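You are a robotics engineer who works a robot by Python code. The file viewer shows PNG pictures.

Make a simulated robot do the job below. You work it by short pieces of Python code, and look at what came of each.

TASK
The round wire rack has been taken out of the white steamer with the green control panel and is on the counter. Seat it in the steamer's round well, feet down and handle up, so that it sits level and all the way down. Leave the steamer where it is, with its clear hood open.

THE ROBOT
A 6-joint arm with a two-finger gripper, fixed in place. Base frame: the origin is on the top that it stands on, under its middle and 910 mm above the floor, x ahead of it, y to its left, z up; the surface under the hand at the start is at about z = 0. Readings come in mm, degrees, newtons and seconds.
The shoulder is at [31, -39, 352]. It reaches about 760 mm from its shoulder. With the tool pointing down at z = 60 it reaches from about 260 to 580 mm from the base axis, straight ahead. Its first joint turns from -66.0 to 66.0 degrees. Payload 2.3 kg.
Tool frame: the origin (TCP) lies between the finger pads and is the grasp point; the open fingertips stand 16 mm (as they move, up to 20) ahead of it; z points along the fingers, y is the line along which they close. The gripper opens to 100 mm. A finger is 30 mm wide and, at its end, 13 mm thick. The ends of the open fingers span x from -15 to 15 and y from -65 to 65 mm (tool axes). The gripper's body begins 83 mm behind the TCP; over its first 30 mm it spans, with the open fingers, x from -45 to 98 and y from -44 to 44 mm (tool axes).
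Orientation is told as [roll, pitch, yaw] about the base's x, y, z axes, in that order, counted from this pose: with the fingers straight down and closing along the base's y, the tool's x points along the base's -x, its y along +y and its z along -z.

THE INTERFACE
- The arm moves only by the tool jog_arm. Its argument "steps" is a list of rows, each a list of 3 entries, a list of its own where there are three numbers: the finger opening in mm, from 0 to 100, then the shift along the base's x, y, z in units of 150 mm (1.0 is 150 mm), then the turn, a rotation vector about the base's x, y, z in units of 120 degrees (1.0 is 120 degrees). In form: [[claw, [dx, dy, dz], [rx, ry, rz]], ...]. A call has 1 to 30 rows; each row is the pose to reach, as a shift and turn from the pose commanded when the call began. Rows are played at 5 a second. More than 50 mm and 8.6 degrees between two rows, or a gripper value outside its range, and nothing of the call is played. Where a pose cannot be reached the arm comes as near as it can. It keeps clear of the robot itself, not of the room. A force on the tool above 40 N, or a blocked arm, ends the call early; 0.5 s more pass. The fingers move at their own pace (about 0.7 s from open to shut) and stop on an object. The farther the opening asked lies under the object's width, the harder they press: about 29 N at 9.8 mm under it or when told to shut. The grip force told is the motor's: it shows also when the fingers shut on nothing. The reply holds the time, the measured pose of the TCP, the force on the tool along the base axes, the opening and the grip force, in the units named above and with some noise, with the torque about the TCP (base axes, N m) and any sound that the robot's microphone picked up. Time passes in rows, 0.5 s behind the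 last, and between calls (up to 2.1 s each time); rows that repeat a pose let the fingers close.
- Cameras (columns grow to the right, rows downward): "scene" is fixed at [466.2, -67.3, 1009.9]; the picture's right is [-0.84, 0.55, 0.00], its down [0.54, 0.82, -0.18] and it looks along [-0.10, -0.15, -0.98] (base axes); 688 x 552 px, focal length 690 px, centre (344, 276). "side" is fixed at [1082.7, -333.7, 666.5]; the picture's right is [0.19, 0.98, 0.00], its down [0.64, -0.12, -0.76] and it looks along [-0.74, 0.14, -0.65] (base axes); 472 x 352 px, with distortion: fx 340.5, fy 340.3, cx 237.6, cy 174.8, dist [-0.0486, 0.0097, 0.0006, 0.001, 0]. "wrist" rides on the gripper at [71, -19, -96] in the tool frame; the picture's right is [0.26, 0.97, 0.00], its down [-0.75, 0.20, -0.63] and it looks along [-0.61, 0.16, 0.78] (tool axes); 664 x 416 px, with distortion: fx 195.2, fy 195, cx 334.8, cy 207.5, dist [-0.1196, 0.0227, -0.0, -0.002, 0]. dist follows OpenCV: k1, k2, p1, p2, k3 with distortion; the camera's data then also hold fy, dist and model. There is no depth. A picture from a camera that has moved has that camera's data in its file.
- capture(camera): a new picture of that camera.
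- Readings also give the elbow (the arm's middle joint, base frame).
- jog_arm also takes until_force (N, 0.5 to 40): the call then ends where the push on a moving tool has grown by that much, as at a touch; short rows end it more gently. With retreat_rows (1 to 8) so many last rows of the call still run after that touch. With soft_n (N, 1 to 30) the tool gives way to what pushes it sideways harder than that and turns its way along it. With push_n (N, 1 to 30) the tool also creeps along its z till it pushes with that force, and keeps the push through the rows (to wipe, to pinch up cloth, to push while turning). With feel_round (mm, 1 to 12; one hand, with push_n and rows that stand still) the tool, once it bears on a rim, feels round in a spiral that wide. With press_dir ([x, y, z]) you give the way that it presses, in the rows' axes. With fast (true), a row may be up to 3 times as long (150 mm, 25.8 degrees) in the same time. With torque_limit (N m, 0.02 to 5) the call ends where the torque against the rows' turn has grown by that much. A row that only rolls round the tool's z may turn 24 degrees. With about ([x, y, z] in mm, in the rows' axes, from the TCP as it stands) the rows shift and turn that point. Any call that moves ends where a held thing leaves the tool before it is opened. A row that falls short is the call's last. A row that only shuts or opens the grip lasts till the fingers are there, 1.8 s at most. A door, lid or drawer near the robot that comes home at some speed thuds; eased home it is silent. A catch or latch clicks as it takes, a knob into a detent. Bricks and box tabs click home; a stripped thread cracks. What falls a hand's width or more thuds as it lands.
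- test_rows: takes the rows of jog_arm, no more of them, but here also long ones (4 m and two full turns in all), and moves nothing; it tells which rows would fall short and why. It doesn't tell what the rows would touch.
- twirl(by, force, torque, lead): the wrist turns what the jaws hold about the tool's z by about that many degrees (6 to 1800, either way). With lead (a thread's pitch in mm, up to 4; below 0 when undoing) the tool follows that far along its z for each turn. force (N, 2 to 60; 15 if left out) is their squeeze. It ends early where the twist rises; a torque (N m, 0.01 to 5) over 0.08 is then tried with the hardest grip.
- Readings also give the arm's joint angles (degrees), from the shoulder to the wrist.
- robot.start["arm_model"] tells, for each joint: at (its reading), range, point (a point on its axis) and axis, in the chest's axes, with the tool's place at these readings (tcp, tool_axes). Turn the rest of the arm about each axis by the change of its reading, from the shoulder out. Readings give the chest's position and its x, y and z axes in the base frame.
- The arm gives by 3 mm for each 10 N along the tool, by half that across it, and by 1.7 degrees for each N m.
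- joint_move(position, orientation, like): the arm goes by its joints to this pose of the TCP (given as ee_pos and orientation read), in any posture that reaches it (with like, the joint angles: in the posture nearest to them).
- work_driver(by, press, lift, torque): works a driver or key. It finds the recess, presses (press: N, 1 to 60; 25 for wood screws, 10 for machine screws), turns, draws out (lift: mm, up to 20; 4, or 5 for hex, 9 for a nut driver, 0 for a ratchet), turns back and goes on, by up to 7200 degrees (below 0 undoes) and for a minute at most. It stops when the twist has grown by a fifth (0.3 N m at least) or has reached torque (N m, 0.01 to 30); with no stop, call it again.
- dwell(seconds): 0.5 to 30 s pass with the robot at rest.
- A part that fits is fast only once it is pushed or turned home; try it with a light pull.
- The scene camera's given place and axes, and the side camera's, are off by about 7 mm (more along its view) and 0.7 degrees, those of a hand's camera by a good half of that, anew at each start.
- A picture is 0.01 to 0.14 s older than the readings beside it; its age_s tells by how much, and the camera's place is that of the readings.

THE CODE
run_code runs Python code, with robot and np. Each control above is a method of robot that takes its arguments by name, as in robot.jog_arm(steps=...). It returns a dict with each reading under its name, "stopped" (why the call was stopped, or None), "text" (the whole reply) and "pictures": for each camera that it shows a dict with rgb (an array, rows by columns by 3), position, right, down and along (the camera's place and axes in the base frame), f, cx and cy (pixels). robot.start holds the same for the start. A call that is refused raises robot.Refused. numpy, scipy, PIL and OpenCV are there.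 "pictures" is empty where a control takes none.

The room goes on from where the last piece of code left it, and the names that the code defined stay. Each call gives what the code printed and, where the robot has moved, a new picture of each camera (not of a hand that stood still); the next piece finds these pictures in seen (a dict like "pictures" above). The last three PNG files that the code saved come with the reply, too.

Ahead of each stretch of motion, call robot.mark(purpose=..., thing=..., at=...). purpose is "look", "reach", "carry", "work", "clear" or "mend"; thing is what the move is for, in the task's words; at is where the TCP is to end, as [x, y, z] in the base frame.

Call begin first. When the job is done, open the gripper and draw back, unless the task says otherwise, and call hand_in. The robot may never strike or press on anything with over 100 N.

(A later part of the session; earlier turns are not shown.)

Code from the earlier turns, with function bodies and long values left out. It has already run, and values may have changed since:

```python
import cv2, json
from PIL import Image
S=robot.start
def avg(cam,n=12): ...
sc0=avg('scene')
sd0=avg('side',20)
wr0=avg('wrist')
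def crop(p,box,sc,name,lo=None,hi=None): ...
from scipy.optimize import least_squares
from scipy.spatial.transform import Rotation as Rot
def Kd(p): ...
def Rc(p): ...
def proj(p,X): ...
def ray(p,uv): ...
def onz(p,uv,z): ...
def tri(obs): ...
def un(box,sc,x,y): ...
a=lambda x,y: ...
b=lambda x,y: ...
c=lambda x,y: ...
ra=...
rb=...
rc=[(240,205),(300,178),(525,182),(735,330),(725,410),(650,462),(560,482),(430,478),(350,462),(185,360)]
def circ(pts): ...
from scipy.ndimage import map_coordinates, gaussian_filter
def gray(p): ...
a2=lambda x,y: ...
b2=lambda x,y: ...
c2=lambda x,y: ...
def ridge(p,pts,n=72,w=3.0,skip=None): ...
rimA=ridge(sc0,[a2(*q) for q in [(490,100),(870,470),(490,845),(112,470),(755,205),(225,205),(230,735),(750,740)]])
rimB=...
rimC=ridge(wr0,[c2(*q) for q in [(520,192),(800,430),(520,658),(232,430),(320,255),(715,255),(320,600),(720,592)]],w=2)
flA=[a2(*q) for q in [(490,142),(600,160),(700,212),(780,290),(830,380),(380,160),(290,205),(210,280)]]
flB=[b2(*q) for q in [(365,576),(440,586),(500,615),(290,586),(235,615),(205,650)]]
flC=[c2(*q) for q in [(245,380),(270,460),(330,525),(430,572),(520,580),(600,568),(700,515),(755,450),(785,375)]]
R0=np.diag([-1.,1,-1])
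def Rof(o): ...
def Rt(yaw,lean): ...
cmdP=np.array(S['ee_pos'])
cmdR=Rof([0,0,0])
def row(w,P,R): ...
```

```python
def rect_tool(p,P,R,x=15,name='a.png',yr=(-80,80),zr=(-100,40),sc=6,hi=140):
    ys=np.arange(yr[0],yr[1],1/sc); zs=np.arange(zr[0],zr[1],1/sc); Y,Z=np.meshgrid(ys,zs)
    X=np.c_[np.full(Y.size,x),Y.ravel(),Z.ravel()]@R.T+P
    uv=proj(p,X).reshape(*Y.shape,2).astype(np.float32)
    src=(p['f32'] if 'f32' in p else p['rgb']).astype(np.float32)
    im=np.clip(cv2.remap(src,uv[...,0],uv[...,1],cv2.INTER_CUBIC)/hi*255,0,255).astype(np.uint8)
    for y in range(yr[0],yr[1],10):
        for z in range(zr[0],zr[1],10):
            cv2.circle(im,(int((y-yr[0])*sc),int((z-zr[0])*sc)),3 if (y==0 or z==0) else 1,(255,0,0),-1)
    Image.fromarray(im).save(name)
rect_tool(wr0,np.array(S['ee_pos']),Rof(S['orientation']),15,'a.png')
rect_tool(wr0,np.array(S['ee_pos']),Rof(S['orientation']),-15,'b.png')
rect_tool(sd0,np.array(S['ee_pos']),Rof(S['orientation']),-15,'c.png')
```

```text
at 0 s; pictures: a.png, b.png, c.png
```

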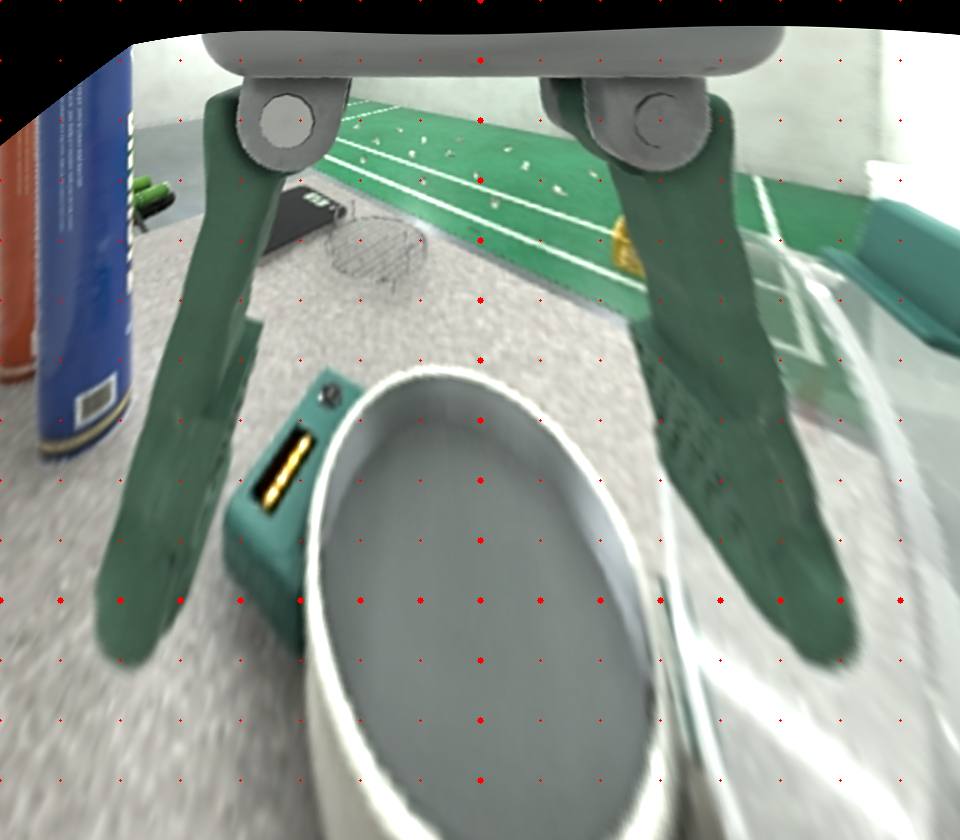

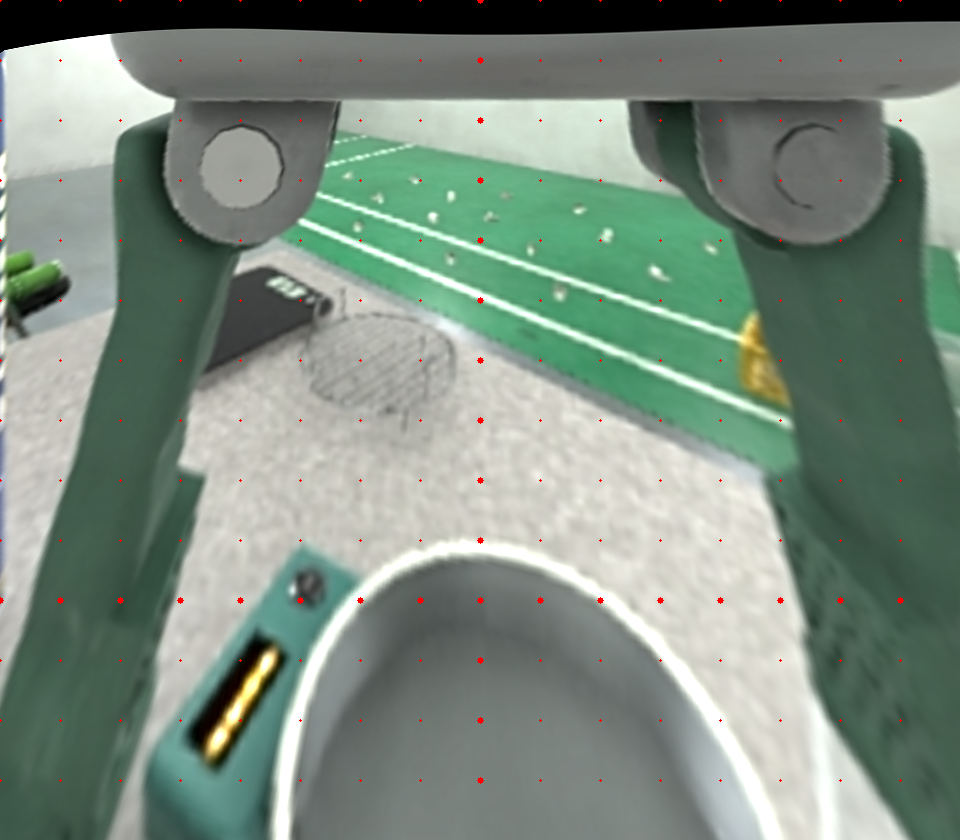

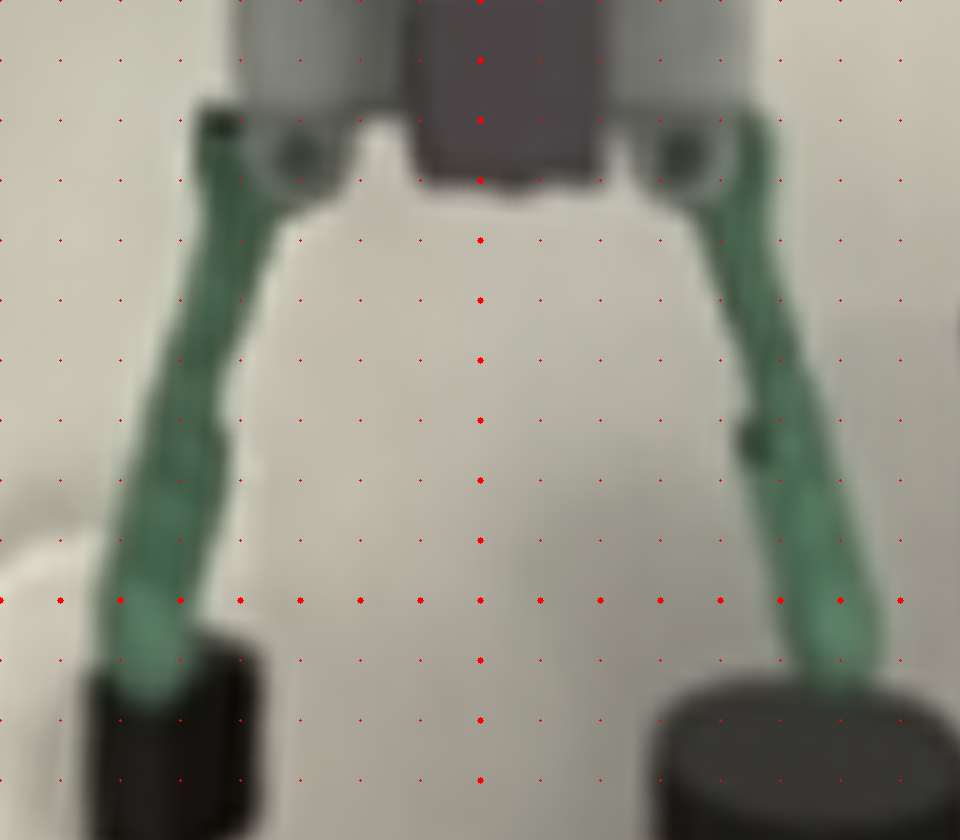

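```python
AM=S['arm_model']; CH=np.array([0.5,0.0,353.])
def fk(q):
    T=np.eye(4); pts=[];Ts=[]
    for i in range(7):
        p=np.array(AM['point'][i]); ax=np.array(AM['axis'][i]); pts.append((T@np.r_[p,1])[:3]+CH)
        if np.linalg.norm(ax)>0:
            R=Rot.from_rotvec(ax/np.linalg.norm(ax)*np.radians(q[i]-AM['at'][i])).as_matrix(); M=np.eye(4);M[:3,:3]=R;M[:3,3]=p-R@p; T=T@M
    return (T@np.r_[AM['tcp'],1])[:3]+CH, T[:3,:3]@np.array(AM['tool_axes']).T, np.array(pts)
def ik(P,R,q0=None):
    q0=np.array(q0 if q0 is not None else [20,60,0,70,0,30,-60.],float)
    def f(q):
        p,r,_=fk(q); return np.r_[p-P,Rot.from_matrix(r@R.T).as_rotvec(degrees=True)*3,q[2]]
    s=least_squares(f,q0); return s.x,s.cost
ez=np.array([0,0,1.])
def Rg(yaw,phi,th):
    y,f,h=np.radians([yaw,phi,th]); t=np.array([np.cos(y),np.sin(y),0]); u=np.array([np.sin(y),-np.cos(y),0])
    x=-np.cos(f)*t-np.sin(f)*ez; zp=np.sin(f)*t-np.cos(f)*ez; z=np.cos(h)*zp+np.sin(h)*u
    return np.c_[x,np.cross(z,x),z]
for phi in (0,10,15,20,25,30):
    q,cst=ik(np.array([600,-197,60.]),Rg(43,phi,17)); print(phi,q,round(cst,2),'elbow',fk(q)[2][3],'wrist',fk(q)[2][5])
    q,cst=ik(np.array([260,-235,88.]),Rg(108,phi,17),[50,30,0,120,0,30,-150]); print('   place',q,round(cst,2),'elbow',fk(q)[2][3],'wrist',fk(q)[2][5])
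```

```text
0 [ 15.2  85.8   0.   30.8 -11.7  49.5 -51.7] 0.0 elbow [336.5 -91.4 348.9] wrist [ 557.5 -151.5  263.7]
   place [  51.8   47.8    0.   129.8  102.5   16.3 -262. ] 0.0 elbow [ 178.3 -225.9  533.4] wrist [ 200.7 -254.3  291.7]
10 [ 18.3  79.6  -0.   46.2   0.5  34.6 -60.2] 0.0 elbow [ 329.8 -108.9  381.2] wrist [ 531.6 -175.6  260.6]
   place [  53.8   49.9    0.   121.3   57.4   23.  -216.2] 0.0 elbow [ 174.2 -237.   524.6] wrist [ 211.6 -287.9  288.6]
15 [ 19.9  78.   -0.   51.   10.2  29.4 -68.6] 0.0 elbow [ 325.9 -117.6  389.3] wrist [ 518.9 -187.4  256.7]
   place [  54.6   51.5   -0.   116.8   46.7   29.  -204.8] 0.0 elbow [ 173.6 -243.5  517.4] wrist [ 217.  -304.4  284.7]
20 [ 21.5  77.1   0.   54.8  23.   25.7 -80.2] 0.0 elbow [ 321.9 -126.4  394.1] wrist [ 506.5 -199.   251.4]
   place [  55.3   53.6   -0.   112.1   40.1   35.5 -197.5] 0.0 elbow [ 173.7 -250.4  508.4] wrist [ 222.2 -320.6  279.4]
25 [ 23.   76.7  -0.   57.7  38.3  23.8 -94.7] 0.0 elbow [ 318.  -135.1  396. ] wrist [ 494.5 -210.2  244.6]
   place [  56.    55.9    0.   107.3   35.8   42.1 -192.4] 0.0 elbow [ 174.2 -257.6  497.8] wrist [ 227.3 -336.2  272.6]
30 [  24.6   76.8    0.    59.9   54.3   24.  -109.8] 0.0 elbow [ 314.3 -143.7  395.5] wrist [ 483.  -220.9  236.4]
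   place [  56.6   58.6    0.   102.4   32.9   48.8 -188.5] 0.0 elbow [ 175.1 -264.7  485.7] wrist [ 232.2 -351.2  264.4]
at 0 s; pictures: none, as the robot has not moved
```

```python
from scipy.interpolate import CubicSpline, PchipInterpolator
def Rg(yaw,phi,th):
    y,f,h=np.radians([yaw,phi,th]); t=np.array([np.cos(y),np.sin(y),0]); u=np.array([np.sin(y),-np.cos(y),0])
    x=np.cos(f)*t+np.sin(f)*ez; zp=np.sin(f)*t-np.cos(f)*ez; z=np.cos(h)*zp+np.sin(h)*u
    return np.c_[x,np.cross(z,x),z]
print(Rg(180,0,0))
def ease(n,k=0.25):
    s=(np.arange(n)+.5)/n; v=np.minimum(1,np.minimum(s,1-s)/k); return np.cumsum(v)/v.sum()
def check(path):
    Ps=[cmdP]+[p[1] for p in path]; Rs=[cmdR]+[p[2] for p in path]
    print('max step',max(np.linalg.norm(np.diff(Ps,axis=0),axis=1)).round(1),max(np.degrees(Rot.from_matrix(Rs[i+1]@Rs[i].T).magnitude()) for i in range(len(path))).round(1))
    r=robot.test_rows(steps=[row(*p) for p in path]); print(r['text']); return 'every row' in r['text']
def go(path,**kw):
    global cmdP,cmdR,last
    r=robot.jog_arm(steps=[row(*p) for p in path],**kw); last=r
    if r['stopped']: cmdP=np.array(r['ee_pos']); cmdR=Rof(r['orientation'])
    else: cmdP=np.array(path[-1][1],float); cmdR=path[-1][2]
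    print(r['text']); print('stopped',r['stopped'],'cmd',cmdP,'rot err',Rot.from_matrix(Rof(r['orientation'])@cmdR.T).as_rotvec(degrees=True)); return r
def bez(C,s):
    C=[np.array(c,float) for c in C]
    while len(C)>1: C=[(1-s)*C[i]+s*C[i+1] for i in range(len(C)-1)]
    return C[0]
pre=np.array([596,-196,125.])
path=[(100-64*s,bez([cmdP,[330,-240,290],[560,-200,290],pre],s),Rg(180-137*s,18*s**2,17*s**2)) for s in ease(22,0.22)]
q=np.array(S['joint angles'])
for w,Pp,R in path[::2]+[path[-1]]:
    q,_=ik(Pp,R,q); print(Pp,q,fk(q)[2][3])
if check(path):
    robot.mark(purpose='reach',thing='round wire rack',at=pre.tolist())
    r1=go(path)
```

```text
[[-1.  0.  0.]
 [ 0.  1.  0.]
 [ 0.  0. -1.]]
[ 190.9 -237.   275.6] [ 51.2   7.6  -0.  128.    0.   44.4 -50.4] [ 72.7 -89.9 643.9]
[ 212.1 -237.   277.5] [ 48.3   9.7   0.  124.6   0.   45.8 -40.8] [ 84.2 -93.8 641.4]
[ 257.3 -235.6  280.4] [ 42.7  14.7   0.  116.5   0.3  49.3 -22.2] [ 111.  -101.9  633.8]
[ 315.3 -231.7  281.1] [ 37.   22.   -0.  104.8   1.5  54.5  -1.3] [ 148.6 -111.6  618.7]
[ 374.4 -225.9  277.3] [32.7 30.4 -0.  91.5  3.8 59.8 17.9] [ 187.8 -120.4  596.1]
[ 431.8 -219.1  267.5] [29.6 39.2  0.  77.8  6.8 63.9 36. ] [ 224.8 -127.6  566.6]
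[ 484.9 -212.   250.5] [27.3 47.9 -0.  65.4 10.2 65.3 53.4] [ 256.1 -132.2  532.9]
[ 531.1 -205.4  224.7] [25.5 55.4  0.  57.  13.2 61.8 70.1] [ 279.6 -133.1  500.3]
[ 567.5 -200.   188.8] [23.7 61.  -0.  55.  15.4 51.9 85.9] [ 295.7 -129.5  474.4]
[ 588.5 -197.   150.4] [22.  64.7  0.  57.8 16.2 39.  98.8] [ 306.2 -123.4  456.5]
[ 595.3 -196.1  128. ] [ 21.   66.7   0.   60.   15.8  31.3 105.9] [ 311.5 -119.4  446.6]
[ 596. -196.  125.] [ 20.9  67.    0.   60.3  15.7  30.3 106.8] [ 312.2 -118.9  445.2]
max step 29.8 8.6
every row is in reach
Traceback (most recent call last):
  File "code8", line 31, in <module>
    r1=go(path)
  File "code8", line 16, in go
    r=robot.jog_arm(steps=[row(*p) for p in path],**kw); last=r
Refused: row 17 steps farther than a row can; nothing moved
at 0 s; pictures: scene, wrist, side
```

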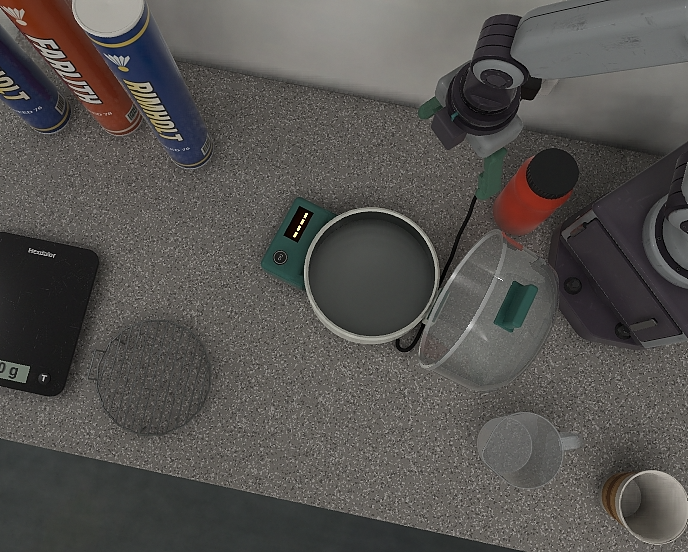

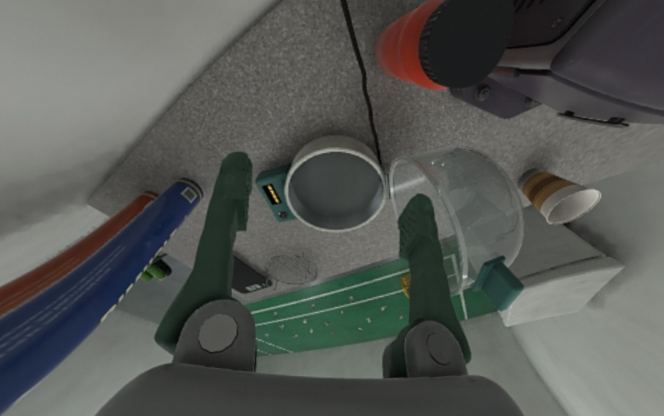

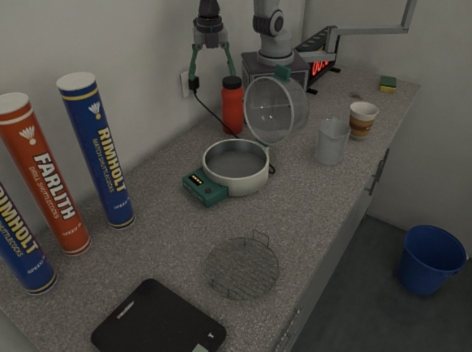

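```python
path=[(100-64*s,bez([cmdP,[330,-240,290],[560,-200,290],pre],s),Rg(180-137*s,18*s**2,17*s**2)) for s in ease(24,0.22)]
if check(path):
    robot.mark(purpose='reach',thing='round wire rack',at=pre.tolist())
    r1=go(path)
    wr1=avg('wrist');sc1=avg('scene',6);sd1=avg('side',15)
    crop(wr1,(150,20,600,330),2.6,'a.png')
    rect_tool(wr1,np.array(r1['ee_pos']),Rof(r1['orientation']),15,'b.png')
    crop(sd1,(160,0,340,310),3.5,'c.png')
```

```text
max step 27.3 8.0
every row is in reach
clock: 5.2
ee_pos: [595.9, -194.8, 124.0]
orientation: [17.1, 18.0, -136.9]
wrist_force: [0.6, -0.2, 0.4]
moment: [0.01, -0.01, -0.01]
width: 36.9
grip_force: 0.1
joint angles: [20.8, 66.8, 0.0, 60.6, 15.6, 30.1, 107.0]
elbow: [311.9, -116.4, 445.8]
joints allow a turn about the tool's z of: [60.0, -280.0]
chest position: [0.5, 0.9, 353.0]
chest axes: [[1.0, 0.0, 0.0], [0.0, 1.0, 0.0], [0.0, 0.0, 1.0]]
stopped None cmd [ 596. -196.  125.] rot err [-0.1 -0.1  0.1]
at 5 s; pictures: scene, wrist, side, a.png, b.png, c.png
```

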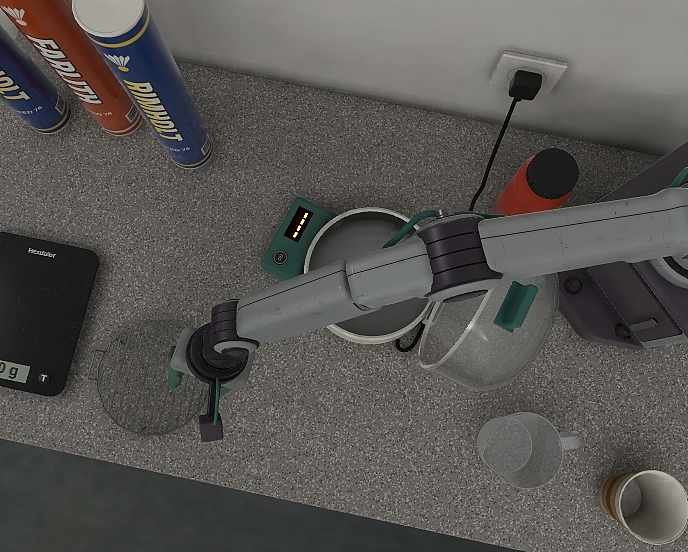

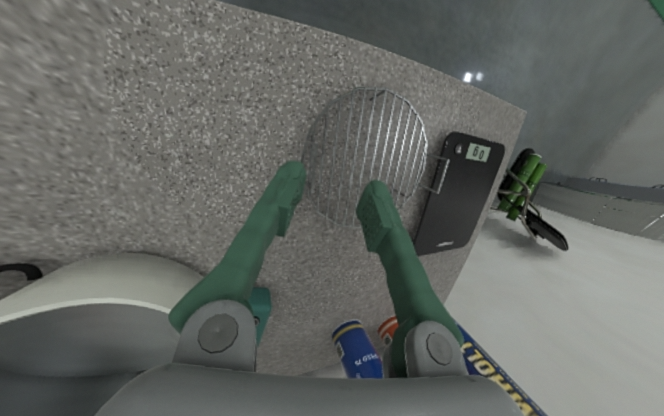

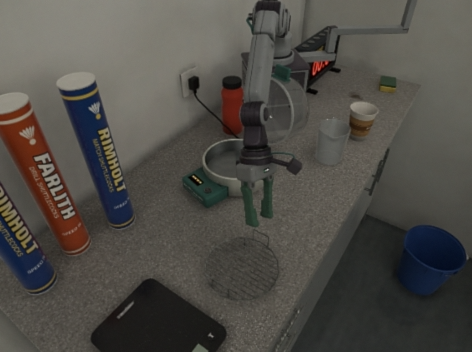

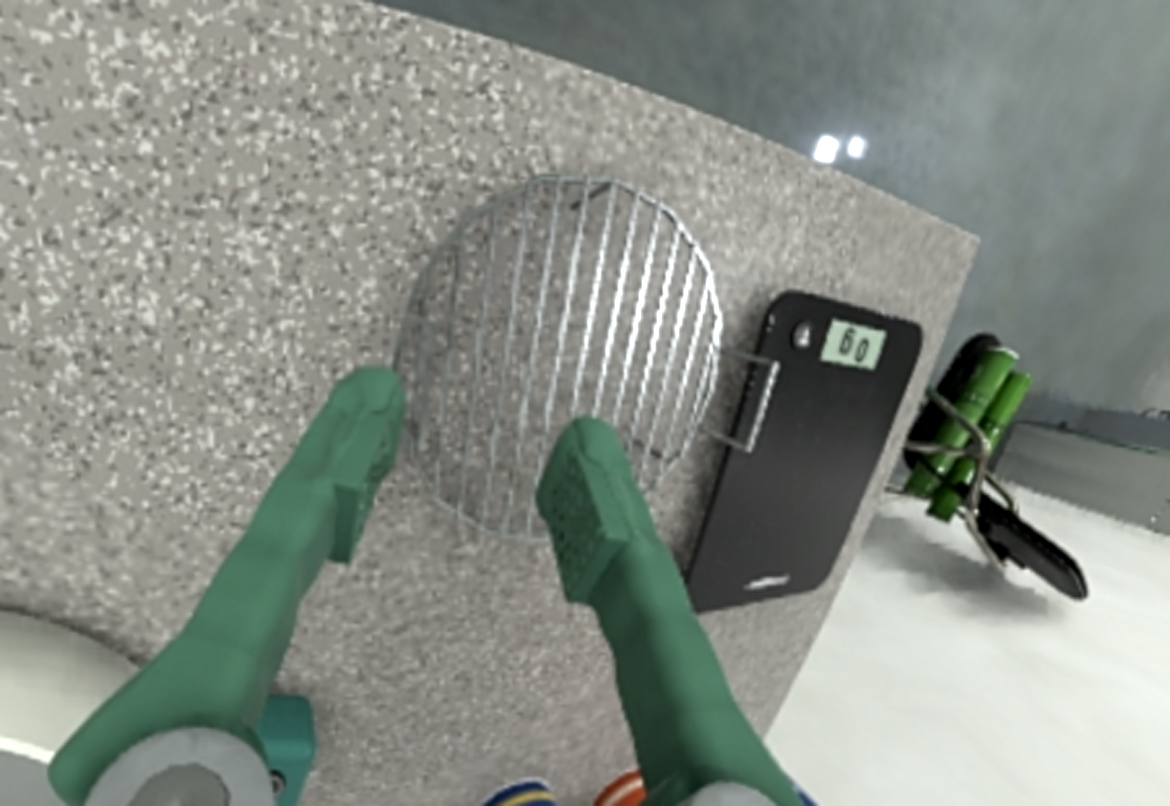

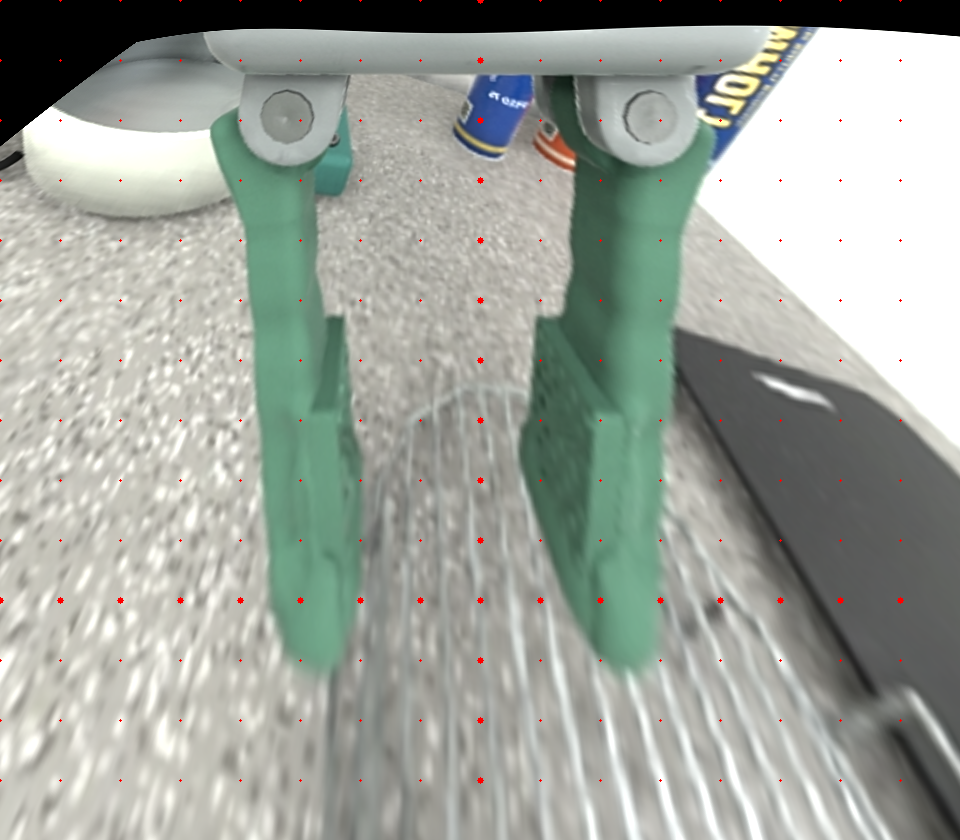

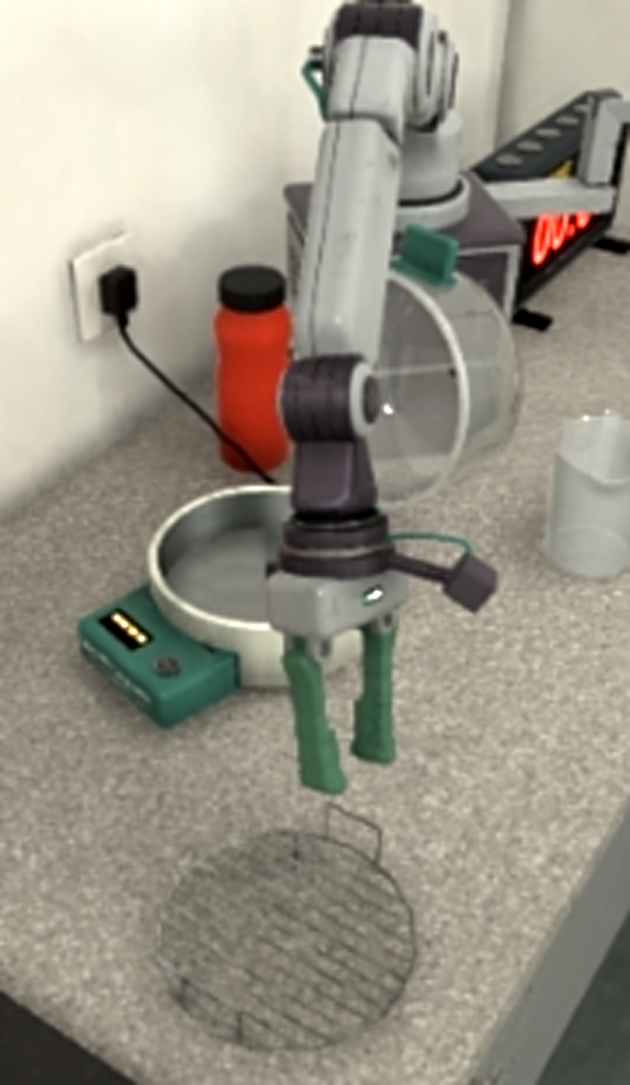

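```python
crop(wr1,(280,75,470,245),6,'a.png')
crop(sd1,(200,170,310,305),8,'b.png',30,120)
def ortho(p,xr,yr,z=0,sc=2):
    xs=np.arange(xr[0],xr[1],1/sc); ys=np.arange(yr[1],yr[0],-1/sc); X,Y=np.meshgrid(xs,ys)
    uv=proj(p,np.c_[X.ravel(),Y.ravel(),np.full(X.size,z)]).reshape(*X.shape,2).astype(np.float32)
    return cv2.remap(p['f32'].astype(np.float32),uv[...,0],uv[...,1],cv2.INTER_CUBIC)
o1=ortho(sc0,(440,860),(-400,30),0,1.5);o2=ortho(wr1,(440,860),(-400,30),0,1.5)
Image.fromarray(np.clip(np.hstack([o1*1.6,o2*1.2]),0,255).astype(np.uint8)).save('c.png')
```

```text
at 5 s; pictures: a.png, b.png, c.png
```

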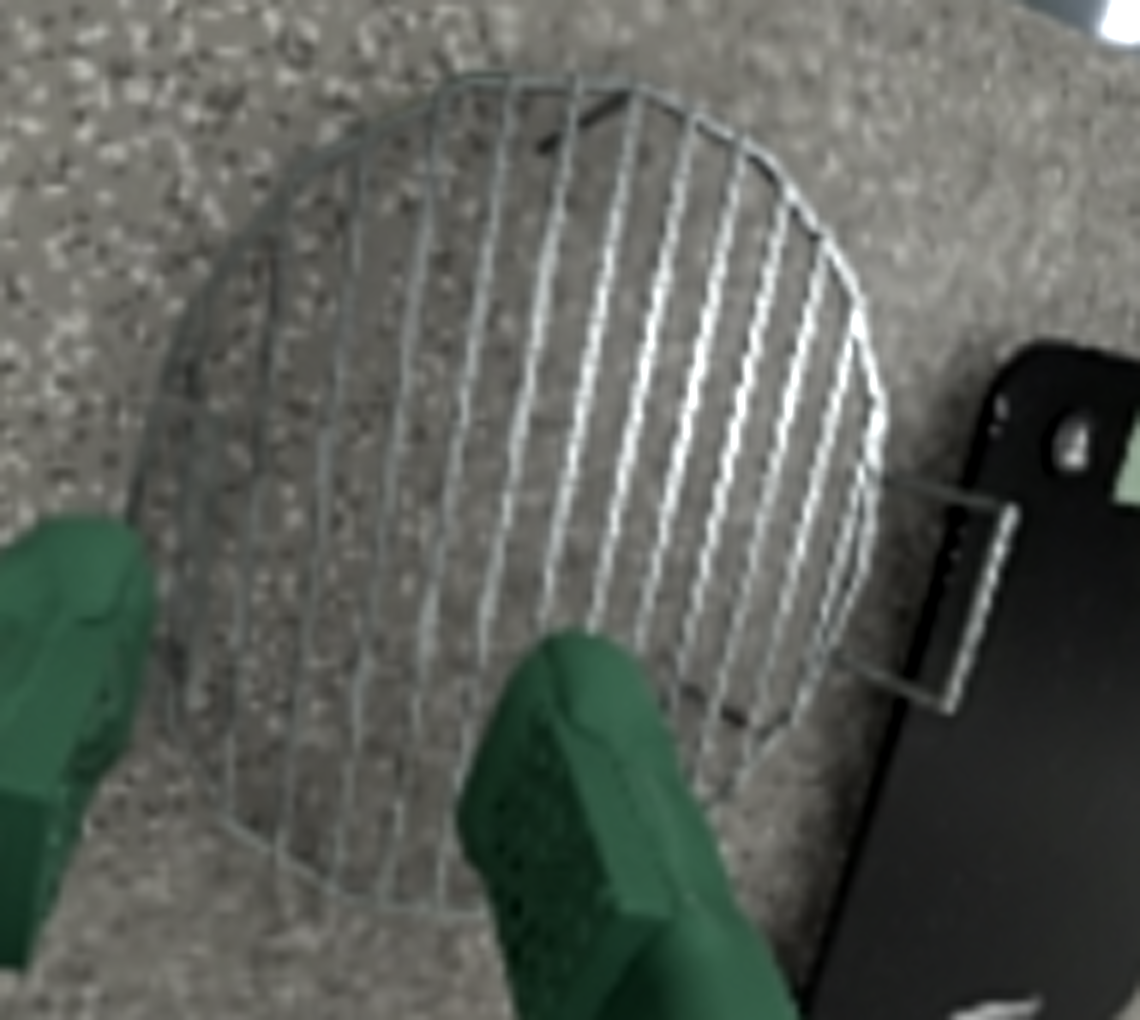

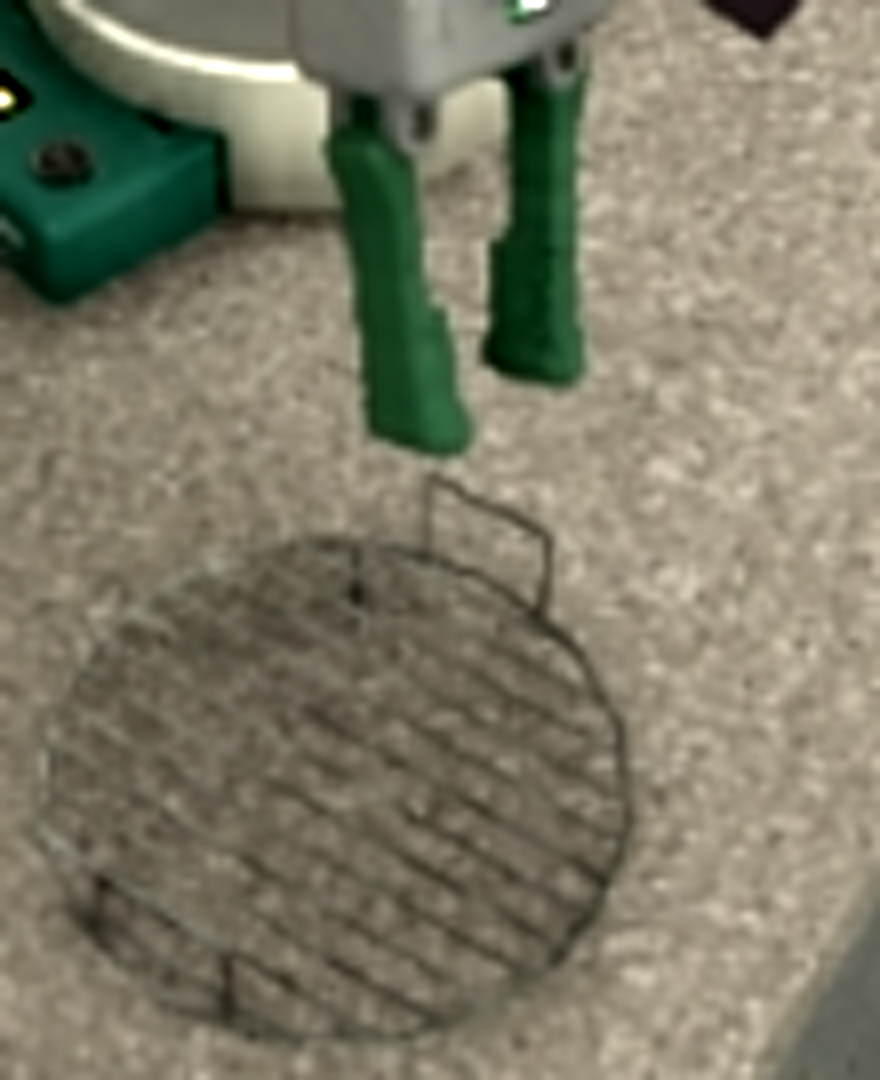

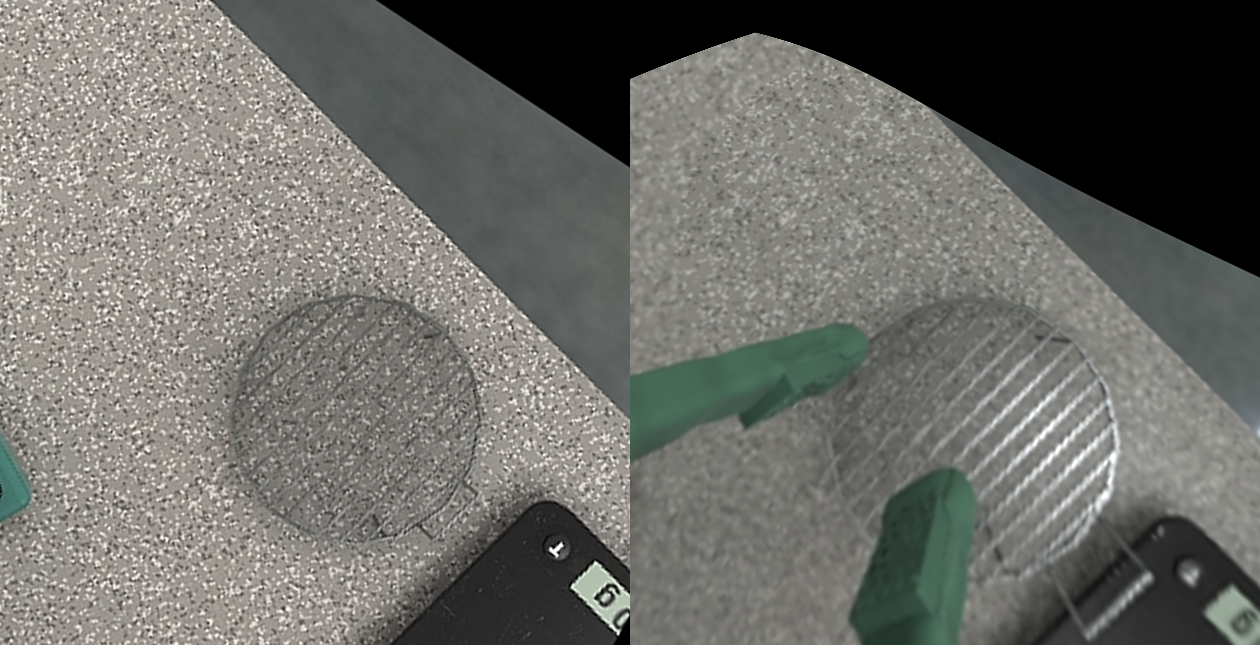

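```python
def match(pa,pb,centres,half=22,srch=22,sig=1.2,z=0,thr=0.45):
    out=[]
    for cx,cy in centres:
        if ((np.array([cx,cy,z])-pb['position'])@pb['along'])/np.linalg.norm(np.array([cx,cy,z])-pb['position'])<0.5: continue
        A=ortho(pa,(cx-half-srch,cx+half+srch),(cy-half-srch,cy+half+srch),z,2).mean(2); B=ortho(pb,(cx-half,cx+half),(cy-half,cy+half),z,2)
        if B.min()<8 or np.abs(B[...,0]-B[...,1]).max()>22: continue
        B=B.mean(2)
        hp=lambda I:(gaussian_filter(I,sig*2)-gaussian_filter(I,sig*6)).astype(np.float32)
        m=cv2.matchTemplate(hp(A),hp(B),cv2.TM_CCOEFF_NORMED); j,i=np.unravel_index(m.argmax(),m.shape)
        m2=m.copy(); m2[max(0,j-8):j+9,max(0,i-8):i+9]=0
        if m.max()>thr and m.max()-m2.max()>0.15:
            dx,dy=i/2-srch,-(j/2-srch); out.append((proj(pa,[cx+dx,cy+dy,z])[0],proj(pb,[cx,cy,z])[0],(cx,cy,dx,dy,round(float(m.max()),2))))
    return out
m1=match(sc0,wr1,[(x,y) for x in range(420,800,35) for y in range(-380,60,35)],half=18,sig=1.0)
m0=match(sc0,wr0,[(x,y) for x in range(120,560,35) for y in range(-480,0,35)],sig=1.3)
ms=match(sc0,sd0,[(x,y) for x in range(300,860,50) for y in range(-500,100,50)],half=35,srch=28,sig=1.8,thr=0.4)
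for m in (m1,m0,ms):
    print(len(m)); print(np.array([q[2] for q in m])[::max(1,len(m)//14)]*[1,1,1,1,100])
```

```text
54
[[ 420.  -380.    16.5    4.5   66. ]
 [ 420.   -65.    18.5   -0.5   83. ]
 [ 455.  -310.    16.5    3.5   63. ]
 [ 455.  -100.    18.    -0.    81. ]
 [ 490.  -345.    15.5    4.    69. ]
 [ 490.  -170.    16.5    1.    90. ]
 [ 490.   -65.    17.    -0.5   86. ]
 [ 525.  -345.    15.     4.    68. ]
 [ 525.  -170.    16.     1.    91. ]
 [ 525.   -65.    16.5   -1.    93. ]
 [ 560.  -345.    14.5    3.5   70. ]
 [ 560.  -135.    15.5    0.5   91. ]
 [ 560.   -30.    16.    -2.    92. ]
 [ 595.   -65.    15.    -1.    93. ]
 [ 630.  -100.    14.    -0.5   92. ]
 [ 665.  -135.    13.5   -0.    92. ]
 [ 700.  -170.    12.5    0.5   77. ]
 [ 735.  -135.    12.5   -0.5   89. ]]
41
[[ 120.  -410.    16.5    9.    75. ]
 [ 120.  -340.    17.     7.5   60. ]
 [ 120.  -270.    17.5    6.    84. ]
 [ 155.  -410.    16.     9.    79. ]
 [ 155.  -340.    16.5    7.5   84. ]
 [ 155.  -270.    16.5    6.    86. ]
 [ 190.  -445.    15.     9.5   79. ]
 [ 190.  -375.    15.5    8.    83. ]
 [ 190.  -305.    15.5    6.5   82. ]
 [ 190.  -235.    16.     5.    73. ]
 [ 225.  -445.    14.     9.5   82. ]
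 [ 225.  -375.    14.5    8.    81. ]
 [ 225.  -305.    14.5    6.5   74. ]
 [ 260.  -445.    13.5    9.5   81. ]
 [ 260.  -375.    14.     8.    75. ]
 [ 295.  -480.    13.     9.5   78. ]
 [ 295.  -375.    13.     8.    60. ]
 [ 295.  -130.   -22.   -16.5   62. ]
 [ 365.  -480.    11.5    9.5   61. ]
 [ 505.   -95.     9.5    1.5   50. ]
 [ 540.   -95.    10.     2.    47. ]]
72
[[ 300.  -450.    11.5    0.5   73. ]
 [ 350.     0.    13.5   -2.    72. ]
 [ 400.   -50.    12.5   -1.    75. ]
 [ 450.  -350.    11.5    0.5   78. ]
 [ 450.    50.    13.    -2.    74. ]
 [ 500.  -300.    11.5   -0.    84. ]
 [ 500.   -50.    12.5   -1.    79. ]
 [ 550.  -400.    11.    -0.    84. ]
 [ 550.  -150.    11.5   -0.5   66. ]
 [ 600.  -500.    10.5   -0.    86. ]
 [ 600.  -250.    11.5   -0.    60. ]
 [ 650.  -450.    24.    -3.    64. ]
 [ 650.  -150.    11.5   -0.5   58. ]
 [ 700.  -200.    12.    -0.    61. ]
 [ 750.  -250.    11.5   -0.5   68. ]]
at 5 s; pictures: none, as the robot has not moved
```

```python
d1=lambda x,y:un((280,75),6,x,y); e1=lambda x,y:un((200,170),8,x,y); f0=lambda x,y:un((175,0),10,x,y); g0=lambda x,y:un((130,130),3,x,y)
wr0['R']=Rof(S['orientation']);wr0['P']=np.array(S['ee_pos']);wr1['R']=Rof(r1['orientation']);wr1['P']=np.array(r1['ee_pos'])
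for w in (wr0,wr1): print((w['position']-w['P'])@w['R'], (Rc(w)@w['R']*1000).ravel())
def corr(p,v,R=np.eye(3)):
    q=dict(p); D=Rot.from_rotvec(R@v[3:6],degrees=True).as_matrix(); q['position']=p['position']+R@v[:3]
    for k in('right','down','along'): q[k]=D@p[k]
    return q
def nrm(p,uv):
    K,d=Kd(p); n=cv2.undistortPointsIter(np.array(uv,float).reshape(-1,1,2),K,d,None,None,(3,100,1e-9))[:,0]; return np.c_[n,np.ones(len(n))]
def ONZ(p,uv,z):
    v=nrm(p,uv)@Rc(p); return p['position']+v*((z-p['position'][2])/v[:,2])[:,None]
rd=[d1(*q) for q in [(457,82),(545,82),(635,90),(700,120),(760,155),(815,225),(860,310),(880,410),(865,565),(795,715),(335,893),(225,822),(130,520),(175,350),(300,165),(375,125),(430,912)]]
RA=[a(*q) for q in ra];RB=[b(*q) for q in rb];RC=[c(*q) for q in rc]
names='zc cx cy zr rr yaw hw hr zt wx wy wz wrad wf px py pz'.split()
x0=np.r_[np.zeros(18),0,660,-245,25,80,43,20,77,58,325,-197,72,88,30,15,30,-75]
def rackpt(d,u,t,z):
    y=np.radians(d['yaw']); return np.array([d['cx']+u*np.sin(y)+t*np.cos(y),d['cy']-u*np.cos(y)+t*np.sin(y),z])
def res(x,show=False):
    d=dict(zip(names,x[18:])); C=corr(sc0,x[:6]);D=corr(sd0,x[6:12]);W0=corr(wr0,x[12:18],wr0['R']);W1=corr(wr1,x[12:18],wr1['R']); o={}
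    o['prior']=np.r_[x[:18]/np.r_[6,6,9,.5,.5,.5,7,6,7,.5,.5,.5,3,3,3,.3,.3,.3],d['zc']/1.5]
    for k,m,Q,s in(('m1',m1,W1,1.),('m0',m0,W0,1.),('ms',ms,D,1.5)):
        e=(ONZ(C,[q[0] for q in m],d['zc'])-ONZ(Q,[q[1] for q in m],d['zc']))[:,:2]; o[k]=e.ravel()/s
    for k,Q,U,s in(('ra',C,RA,1),('rb',D,RB,1.2),('rc',W0,RC,2.5),('rd',W1,rd,.8)):
        o[k]=(np.linalg.norm(ONZ(Q,U,d['zr'])[:,:2]-[d['cx'],d['cy']],axis=1)-d['rr'])/s
    for k,Q,U,s in(('wa',C,rimA,1.5),('wb',D,rimB,2.5),('wc',W0,rimC,2)):
        o[k]=(np.linalg.norm(ONZ(Q,U,d['wz'])[:,:2]-[d['wx'],d['wy']],axis=1)-d['wrad'])/s
    for k,Q,U,s in(('fa',C,flA,2),('fb',D,flB,3),('fc',W0,flC,3)):
        o[k]=(np.linalg.norm(ONZ(Q,U,d['wf'])[:,:2]-[d['wx'],d['wy']],axis=1)-d['wrad'])/s
    H=lambda su,st,top:rackpt(d,su*d['hr'],st*d['hw'],d['zt'] if top else d['zr'])
    ob=[(C,a(153,301),H(1,-1,1)),(C,a(110,471),H(1,1,1)),(D,b(205,585),H(1,-1,1)),(D,b(345,675),H(1,1,1)),(D,b(577,130),H(-1,-1,1)),(D,b(708,197),H(-1,1,1)),(D,b(570,217),H(-1,-1,0)),(D,b(702,288),H(-1,1,0)),
        (W1,d1(1012,508),H(1,1,1)),(W1,d1(948,708),H(1,-1,1)),(W1,d1(875,480),H(1,1,0)),(W1,d1(828,655),H(1,-1,0)),(W0,c(272,550),H(1,1,1))]
    o['h']=np.concatenate([proj(Q,X)[0]-uv for Q,uv,X in ob])/.5
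    pv=lambda w,sx,sy:w['P']+w['R']@[sx*d['px'],sy*d['py'],d['pz']]
    ob=[(D,f0(238,468),pv(wr0,-1,-1)),(D,f0(485,450),pv(wr0,-1,1)),(D,e1(421,120),pv(wr1,1,1)),(D,e1(565,58),pv(wr1,1,-1)),(W0,g0(263,608),pv(wr0,1,-1)),(W0,g0(930,657),pv(wr0,1,1))]
    o['pv']=np.concatenate([(proj(Q,X)[0]-uv)/(.6 if Q is D else 3) for Q,uv,X in ob])
    if show:
        for k,v in o.items(): print(k,np.median(np.abs(v)).round(2),v if k in('h','pv','prior') else '')
    return np.concatenate(list(o.values()))
sol=least_squares(res,x0,loss='soft_l1'); sol=least_squares(res,sol.x,loss='cauchy',f_scale=2); X=sol.x; res(X,True)
sdv=np.sqrt(np.diag(np.linalg.inv(sol.jac.T@sol.jac)))
print(X[:18]); G=dict(zip(names,X[18:])); print({k:(round(float(v),1),round(float(s),1)) for k,v,s in zip(names,X[18:],sdv[18:])})
```

```text
[ 71.5 -18.  -94.4] [ 257.3  966.4   -2.  -748.9  198.1 -632.4 -610.7  164.3  774.6]
[ 69.9 -18.4 -94.8] [ 257.7  966.2    0.3 -750.1  200.3 -630.2 -609.   162.3  776.4]
prior 0.44 [-0.7 -0.6  1.1  0.3  1.1  0.4  0.3  0.3  0.7 -0.4 -0.1  0.4  0.4  0.3
  1.4 -0.1 -0.7 -0.5 -0.2]
m1 0.2 
m0 0.16 
ms 0.15 
ra 0.49 
rb 0.24 
rc 0.45 
rd 1.05 
wa 0.09 
wb 0.17 
wc 0.12 
fa 0.67 
fb 0.32 
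fc 0.35 
h 0.41 [-0.6 -0.4 -1.8  0.1 -0.8 -1.6  0.2 -1.7 -0.6 -0.2  0.3  0.2  0.2 -0.2
 -0.1 -0.8 -1.7  1.3 -0.4 -0.5  0.3 -0.6  0.  -0.4  0.9  0. ]
pv 0.37 [ 0.4  0.4  0.3  0.4  0.2  1.   0.6 -0.2 -0.5  0.6 -1.6  0.3]
[-3.9 -3.7 10.2  0.2  0.5  0.2  2.3  1.7  4.8 -0.2 -0.1  0.2  1.2  0.9
  4.1 -0.  -0.2 -0.2]
{'zc': (-0.2, 1.4), 'cx': (659.9, 0.6), 'cy': (-245.1, 0.6), 'zr': (31.2, 1.5), 'rr': (80.5, 0.3), 'yaw': (45.2, 0.3), 'hw': (19.9, 0.3), 'hr': (78.5, 0.5), 'zt': (66.3, 1.6), 'wx': (323.5, 0.5), 'wy': (-196.7, 0.4), 'wz': (69.7, 1.5), 'wrad': (89.0, 0.2), 'wf': (27.9, 1.7), 'px': (12.6, 1.3), 'py': (32.4, 0.7), 'pz': (-75.6, 1.6)}
at 5 s; pictures: none, as the robot has not moved
```

```python
W1=corr(wr1,X[12:18],wr1['R']); D1=corr(sd1,X[6:12])
rect_tool(W1,wr1['P'],wr1['R'],15,'a.png',(-50,50),(-40,30),11,170)
rect_tool(W1,wr1['P'],wr1['R'],11,'b.png',(-50,50),(-40,30),11,170)
# pad face plane of the +y finger
Rp=wr1['R']@np.array([[0,1,0],[1,0,0],[0,0,1.]])
rect_tool(W1,wr1['P'],Rp,18.5,'c.png',(-30,30),(-40,40),11,110)
```

```text
at 5 s; pictures: a.png, b.png, c.png
```

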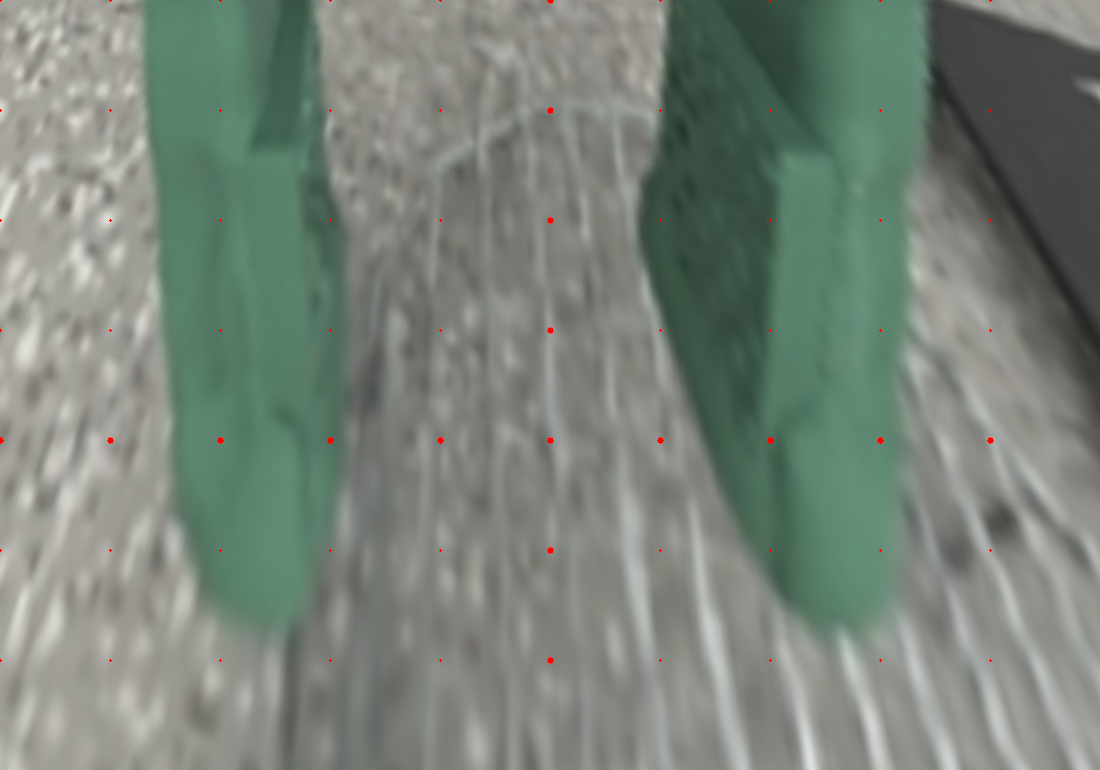

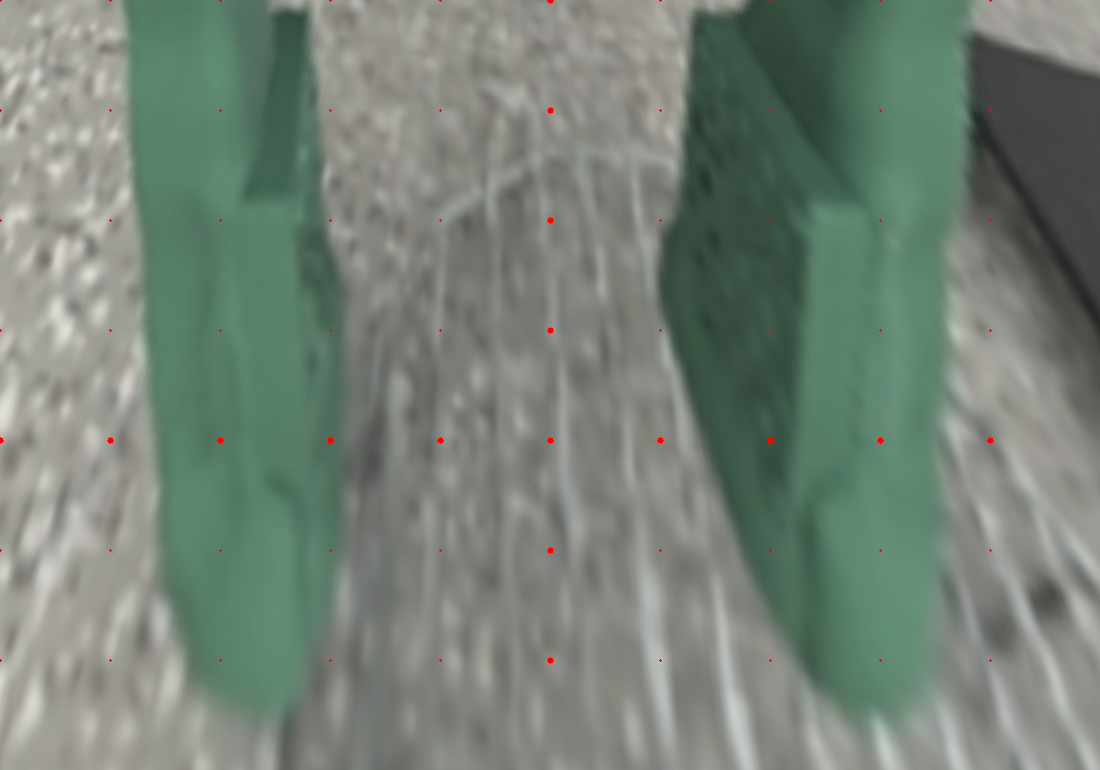

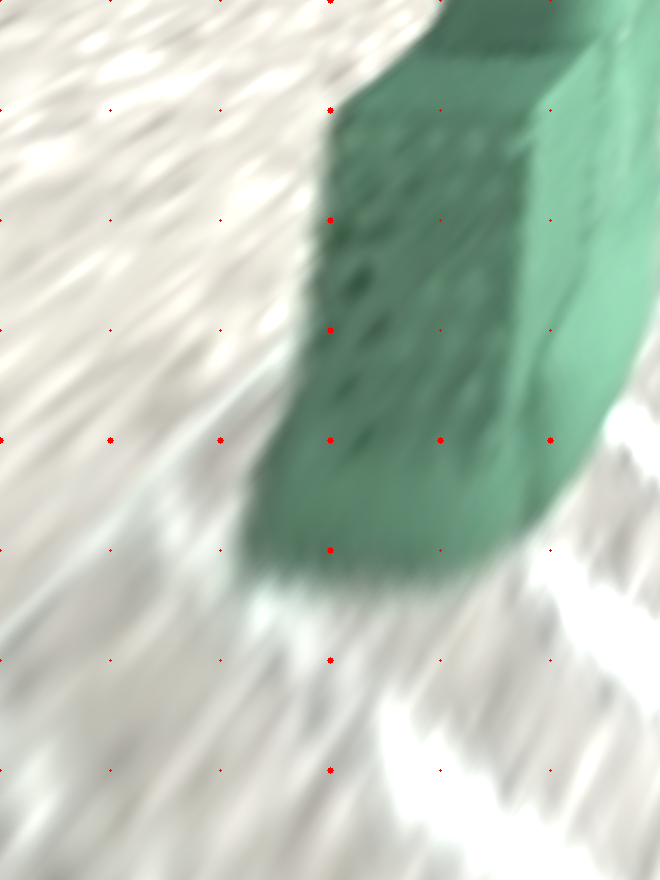

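```python
Rgr=Rg(G['yaw'],10,17)
pinch=rackpt(G,-G['hr'],-G['hw'],G['zt']-13)
Pg=pinch-Rgr@np.array([-4,0,10.]); print(Pg)
q,_=ik(Pg,Rgr,r1['joint angles']); print(q,fk(q)[2][3])
P0=cmdP.copy()
path=[(36-18*s,bez([P0,Pg+[0,0,35],Pg],s),Rg(43+(G['yaw']-43)*min(1,1.5*s),18-8*min(1,1.5*s),17)) for s in ease(8,0.35)]
if check(path):
    robot.mark(purpose='reach',thing='round wire rack',at=Pg.tolist())
    r2=go(path)
    def snap(r):
        w=avg('wrist');w['R']=Rof(r['orientation']);w['P']=np.array(r['ee_pos'])
        return corr(w,X[12:18],w['R']),corr(avg('scene',6),X[:6]),corr(avg('side',15),X[6:12])
    W2,C2,D2=snap(r2)
    def racklines(d):
        th=np.linspace(0,2*np.pi,49)
        L=[np.array([rackpt(d,d['rr']*np.cos(t),d['rr']*np.sin(t),d['zr']) for t in th])]
        for s in(-1,1): L.append(np.array([rackpt(d,s*d['hr'],t*d['hw'],z) for t,z in((-1,d['zr']),(-1,d['zt']),(1,d['zt']),(1,d['zr']))]))
        return L
    def over(p,box,sc,name,L,lo=None,hi=None):
        crop(p,box,sc,name,lo,hi); im=np.array(Image.open(name))
        for l in L:
            for uv in proj(p,l): cv2.circle(im,tuple(int(v) for v in (uv-box[:2]+.5)*sc),2,(255,0,0),-1)
        Image.fromarray(im).save(name)
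    over(W2,(260,70,520,310),4.5,'a.png',racklines(G),10,170)
    over(D2,(200,190,310,305),8,'b.png',racklines(G),30,120)
```

```text
[ 589.7 -200.1   63.4]
[ 19.2  76.7   0.   52.    2.6  31.7 115.2] [ 326.4 -113.6  395.8]
max step 12.2 2.4
every row is in reach
clock: 7.3
ee_pos: [588.3, -201.3, 63.8]
orientation: [16.9, 9.9, -134.9]
wrist_force: [0.2, 0.1, 0.2]
moment: [-0.02, 0.02, -0.01]
width: 17.3
grip_force: 0.0
joint angles: [19.2, 76.4, 0.0, 52.3, 2.5, 31.8, 115.3]
elbow: [325.6, -113.9, 394.0]
joints allow a turn about the tool's z of: [50.0, -280.0]
chest position: [0.5, 0.9, 353.0]
chest axes: [[1.0, 0.0, 0.0], [0.0, 1.0, 0.0], [0.0, 0.0, 1.0]]
stopped None cmd [ 589.7 -200.1   63.4] rot err [-0.   0.1 -0.1]
at 7 s; pictures: scene, wrist, side, a.png, b.png
```

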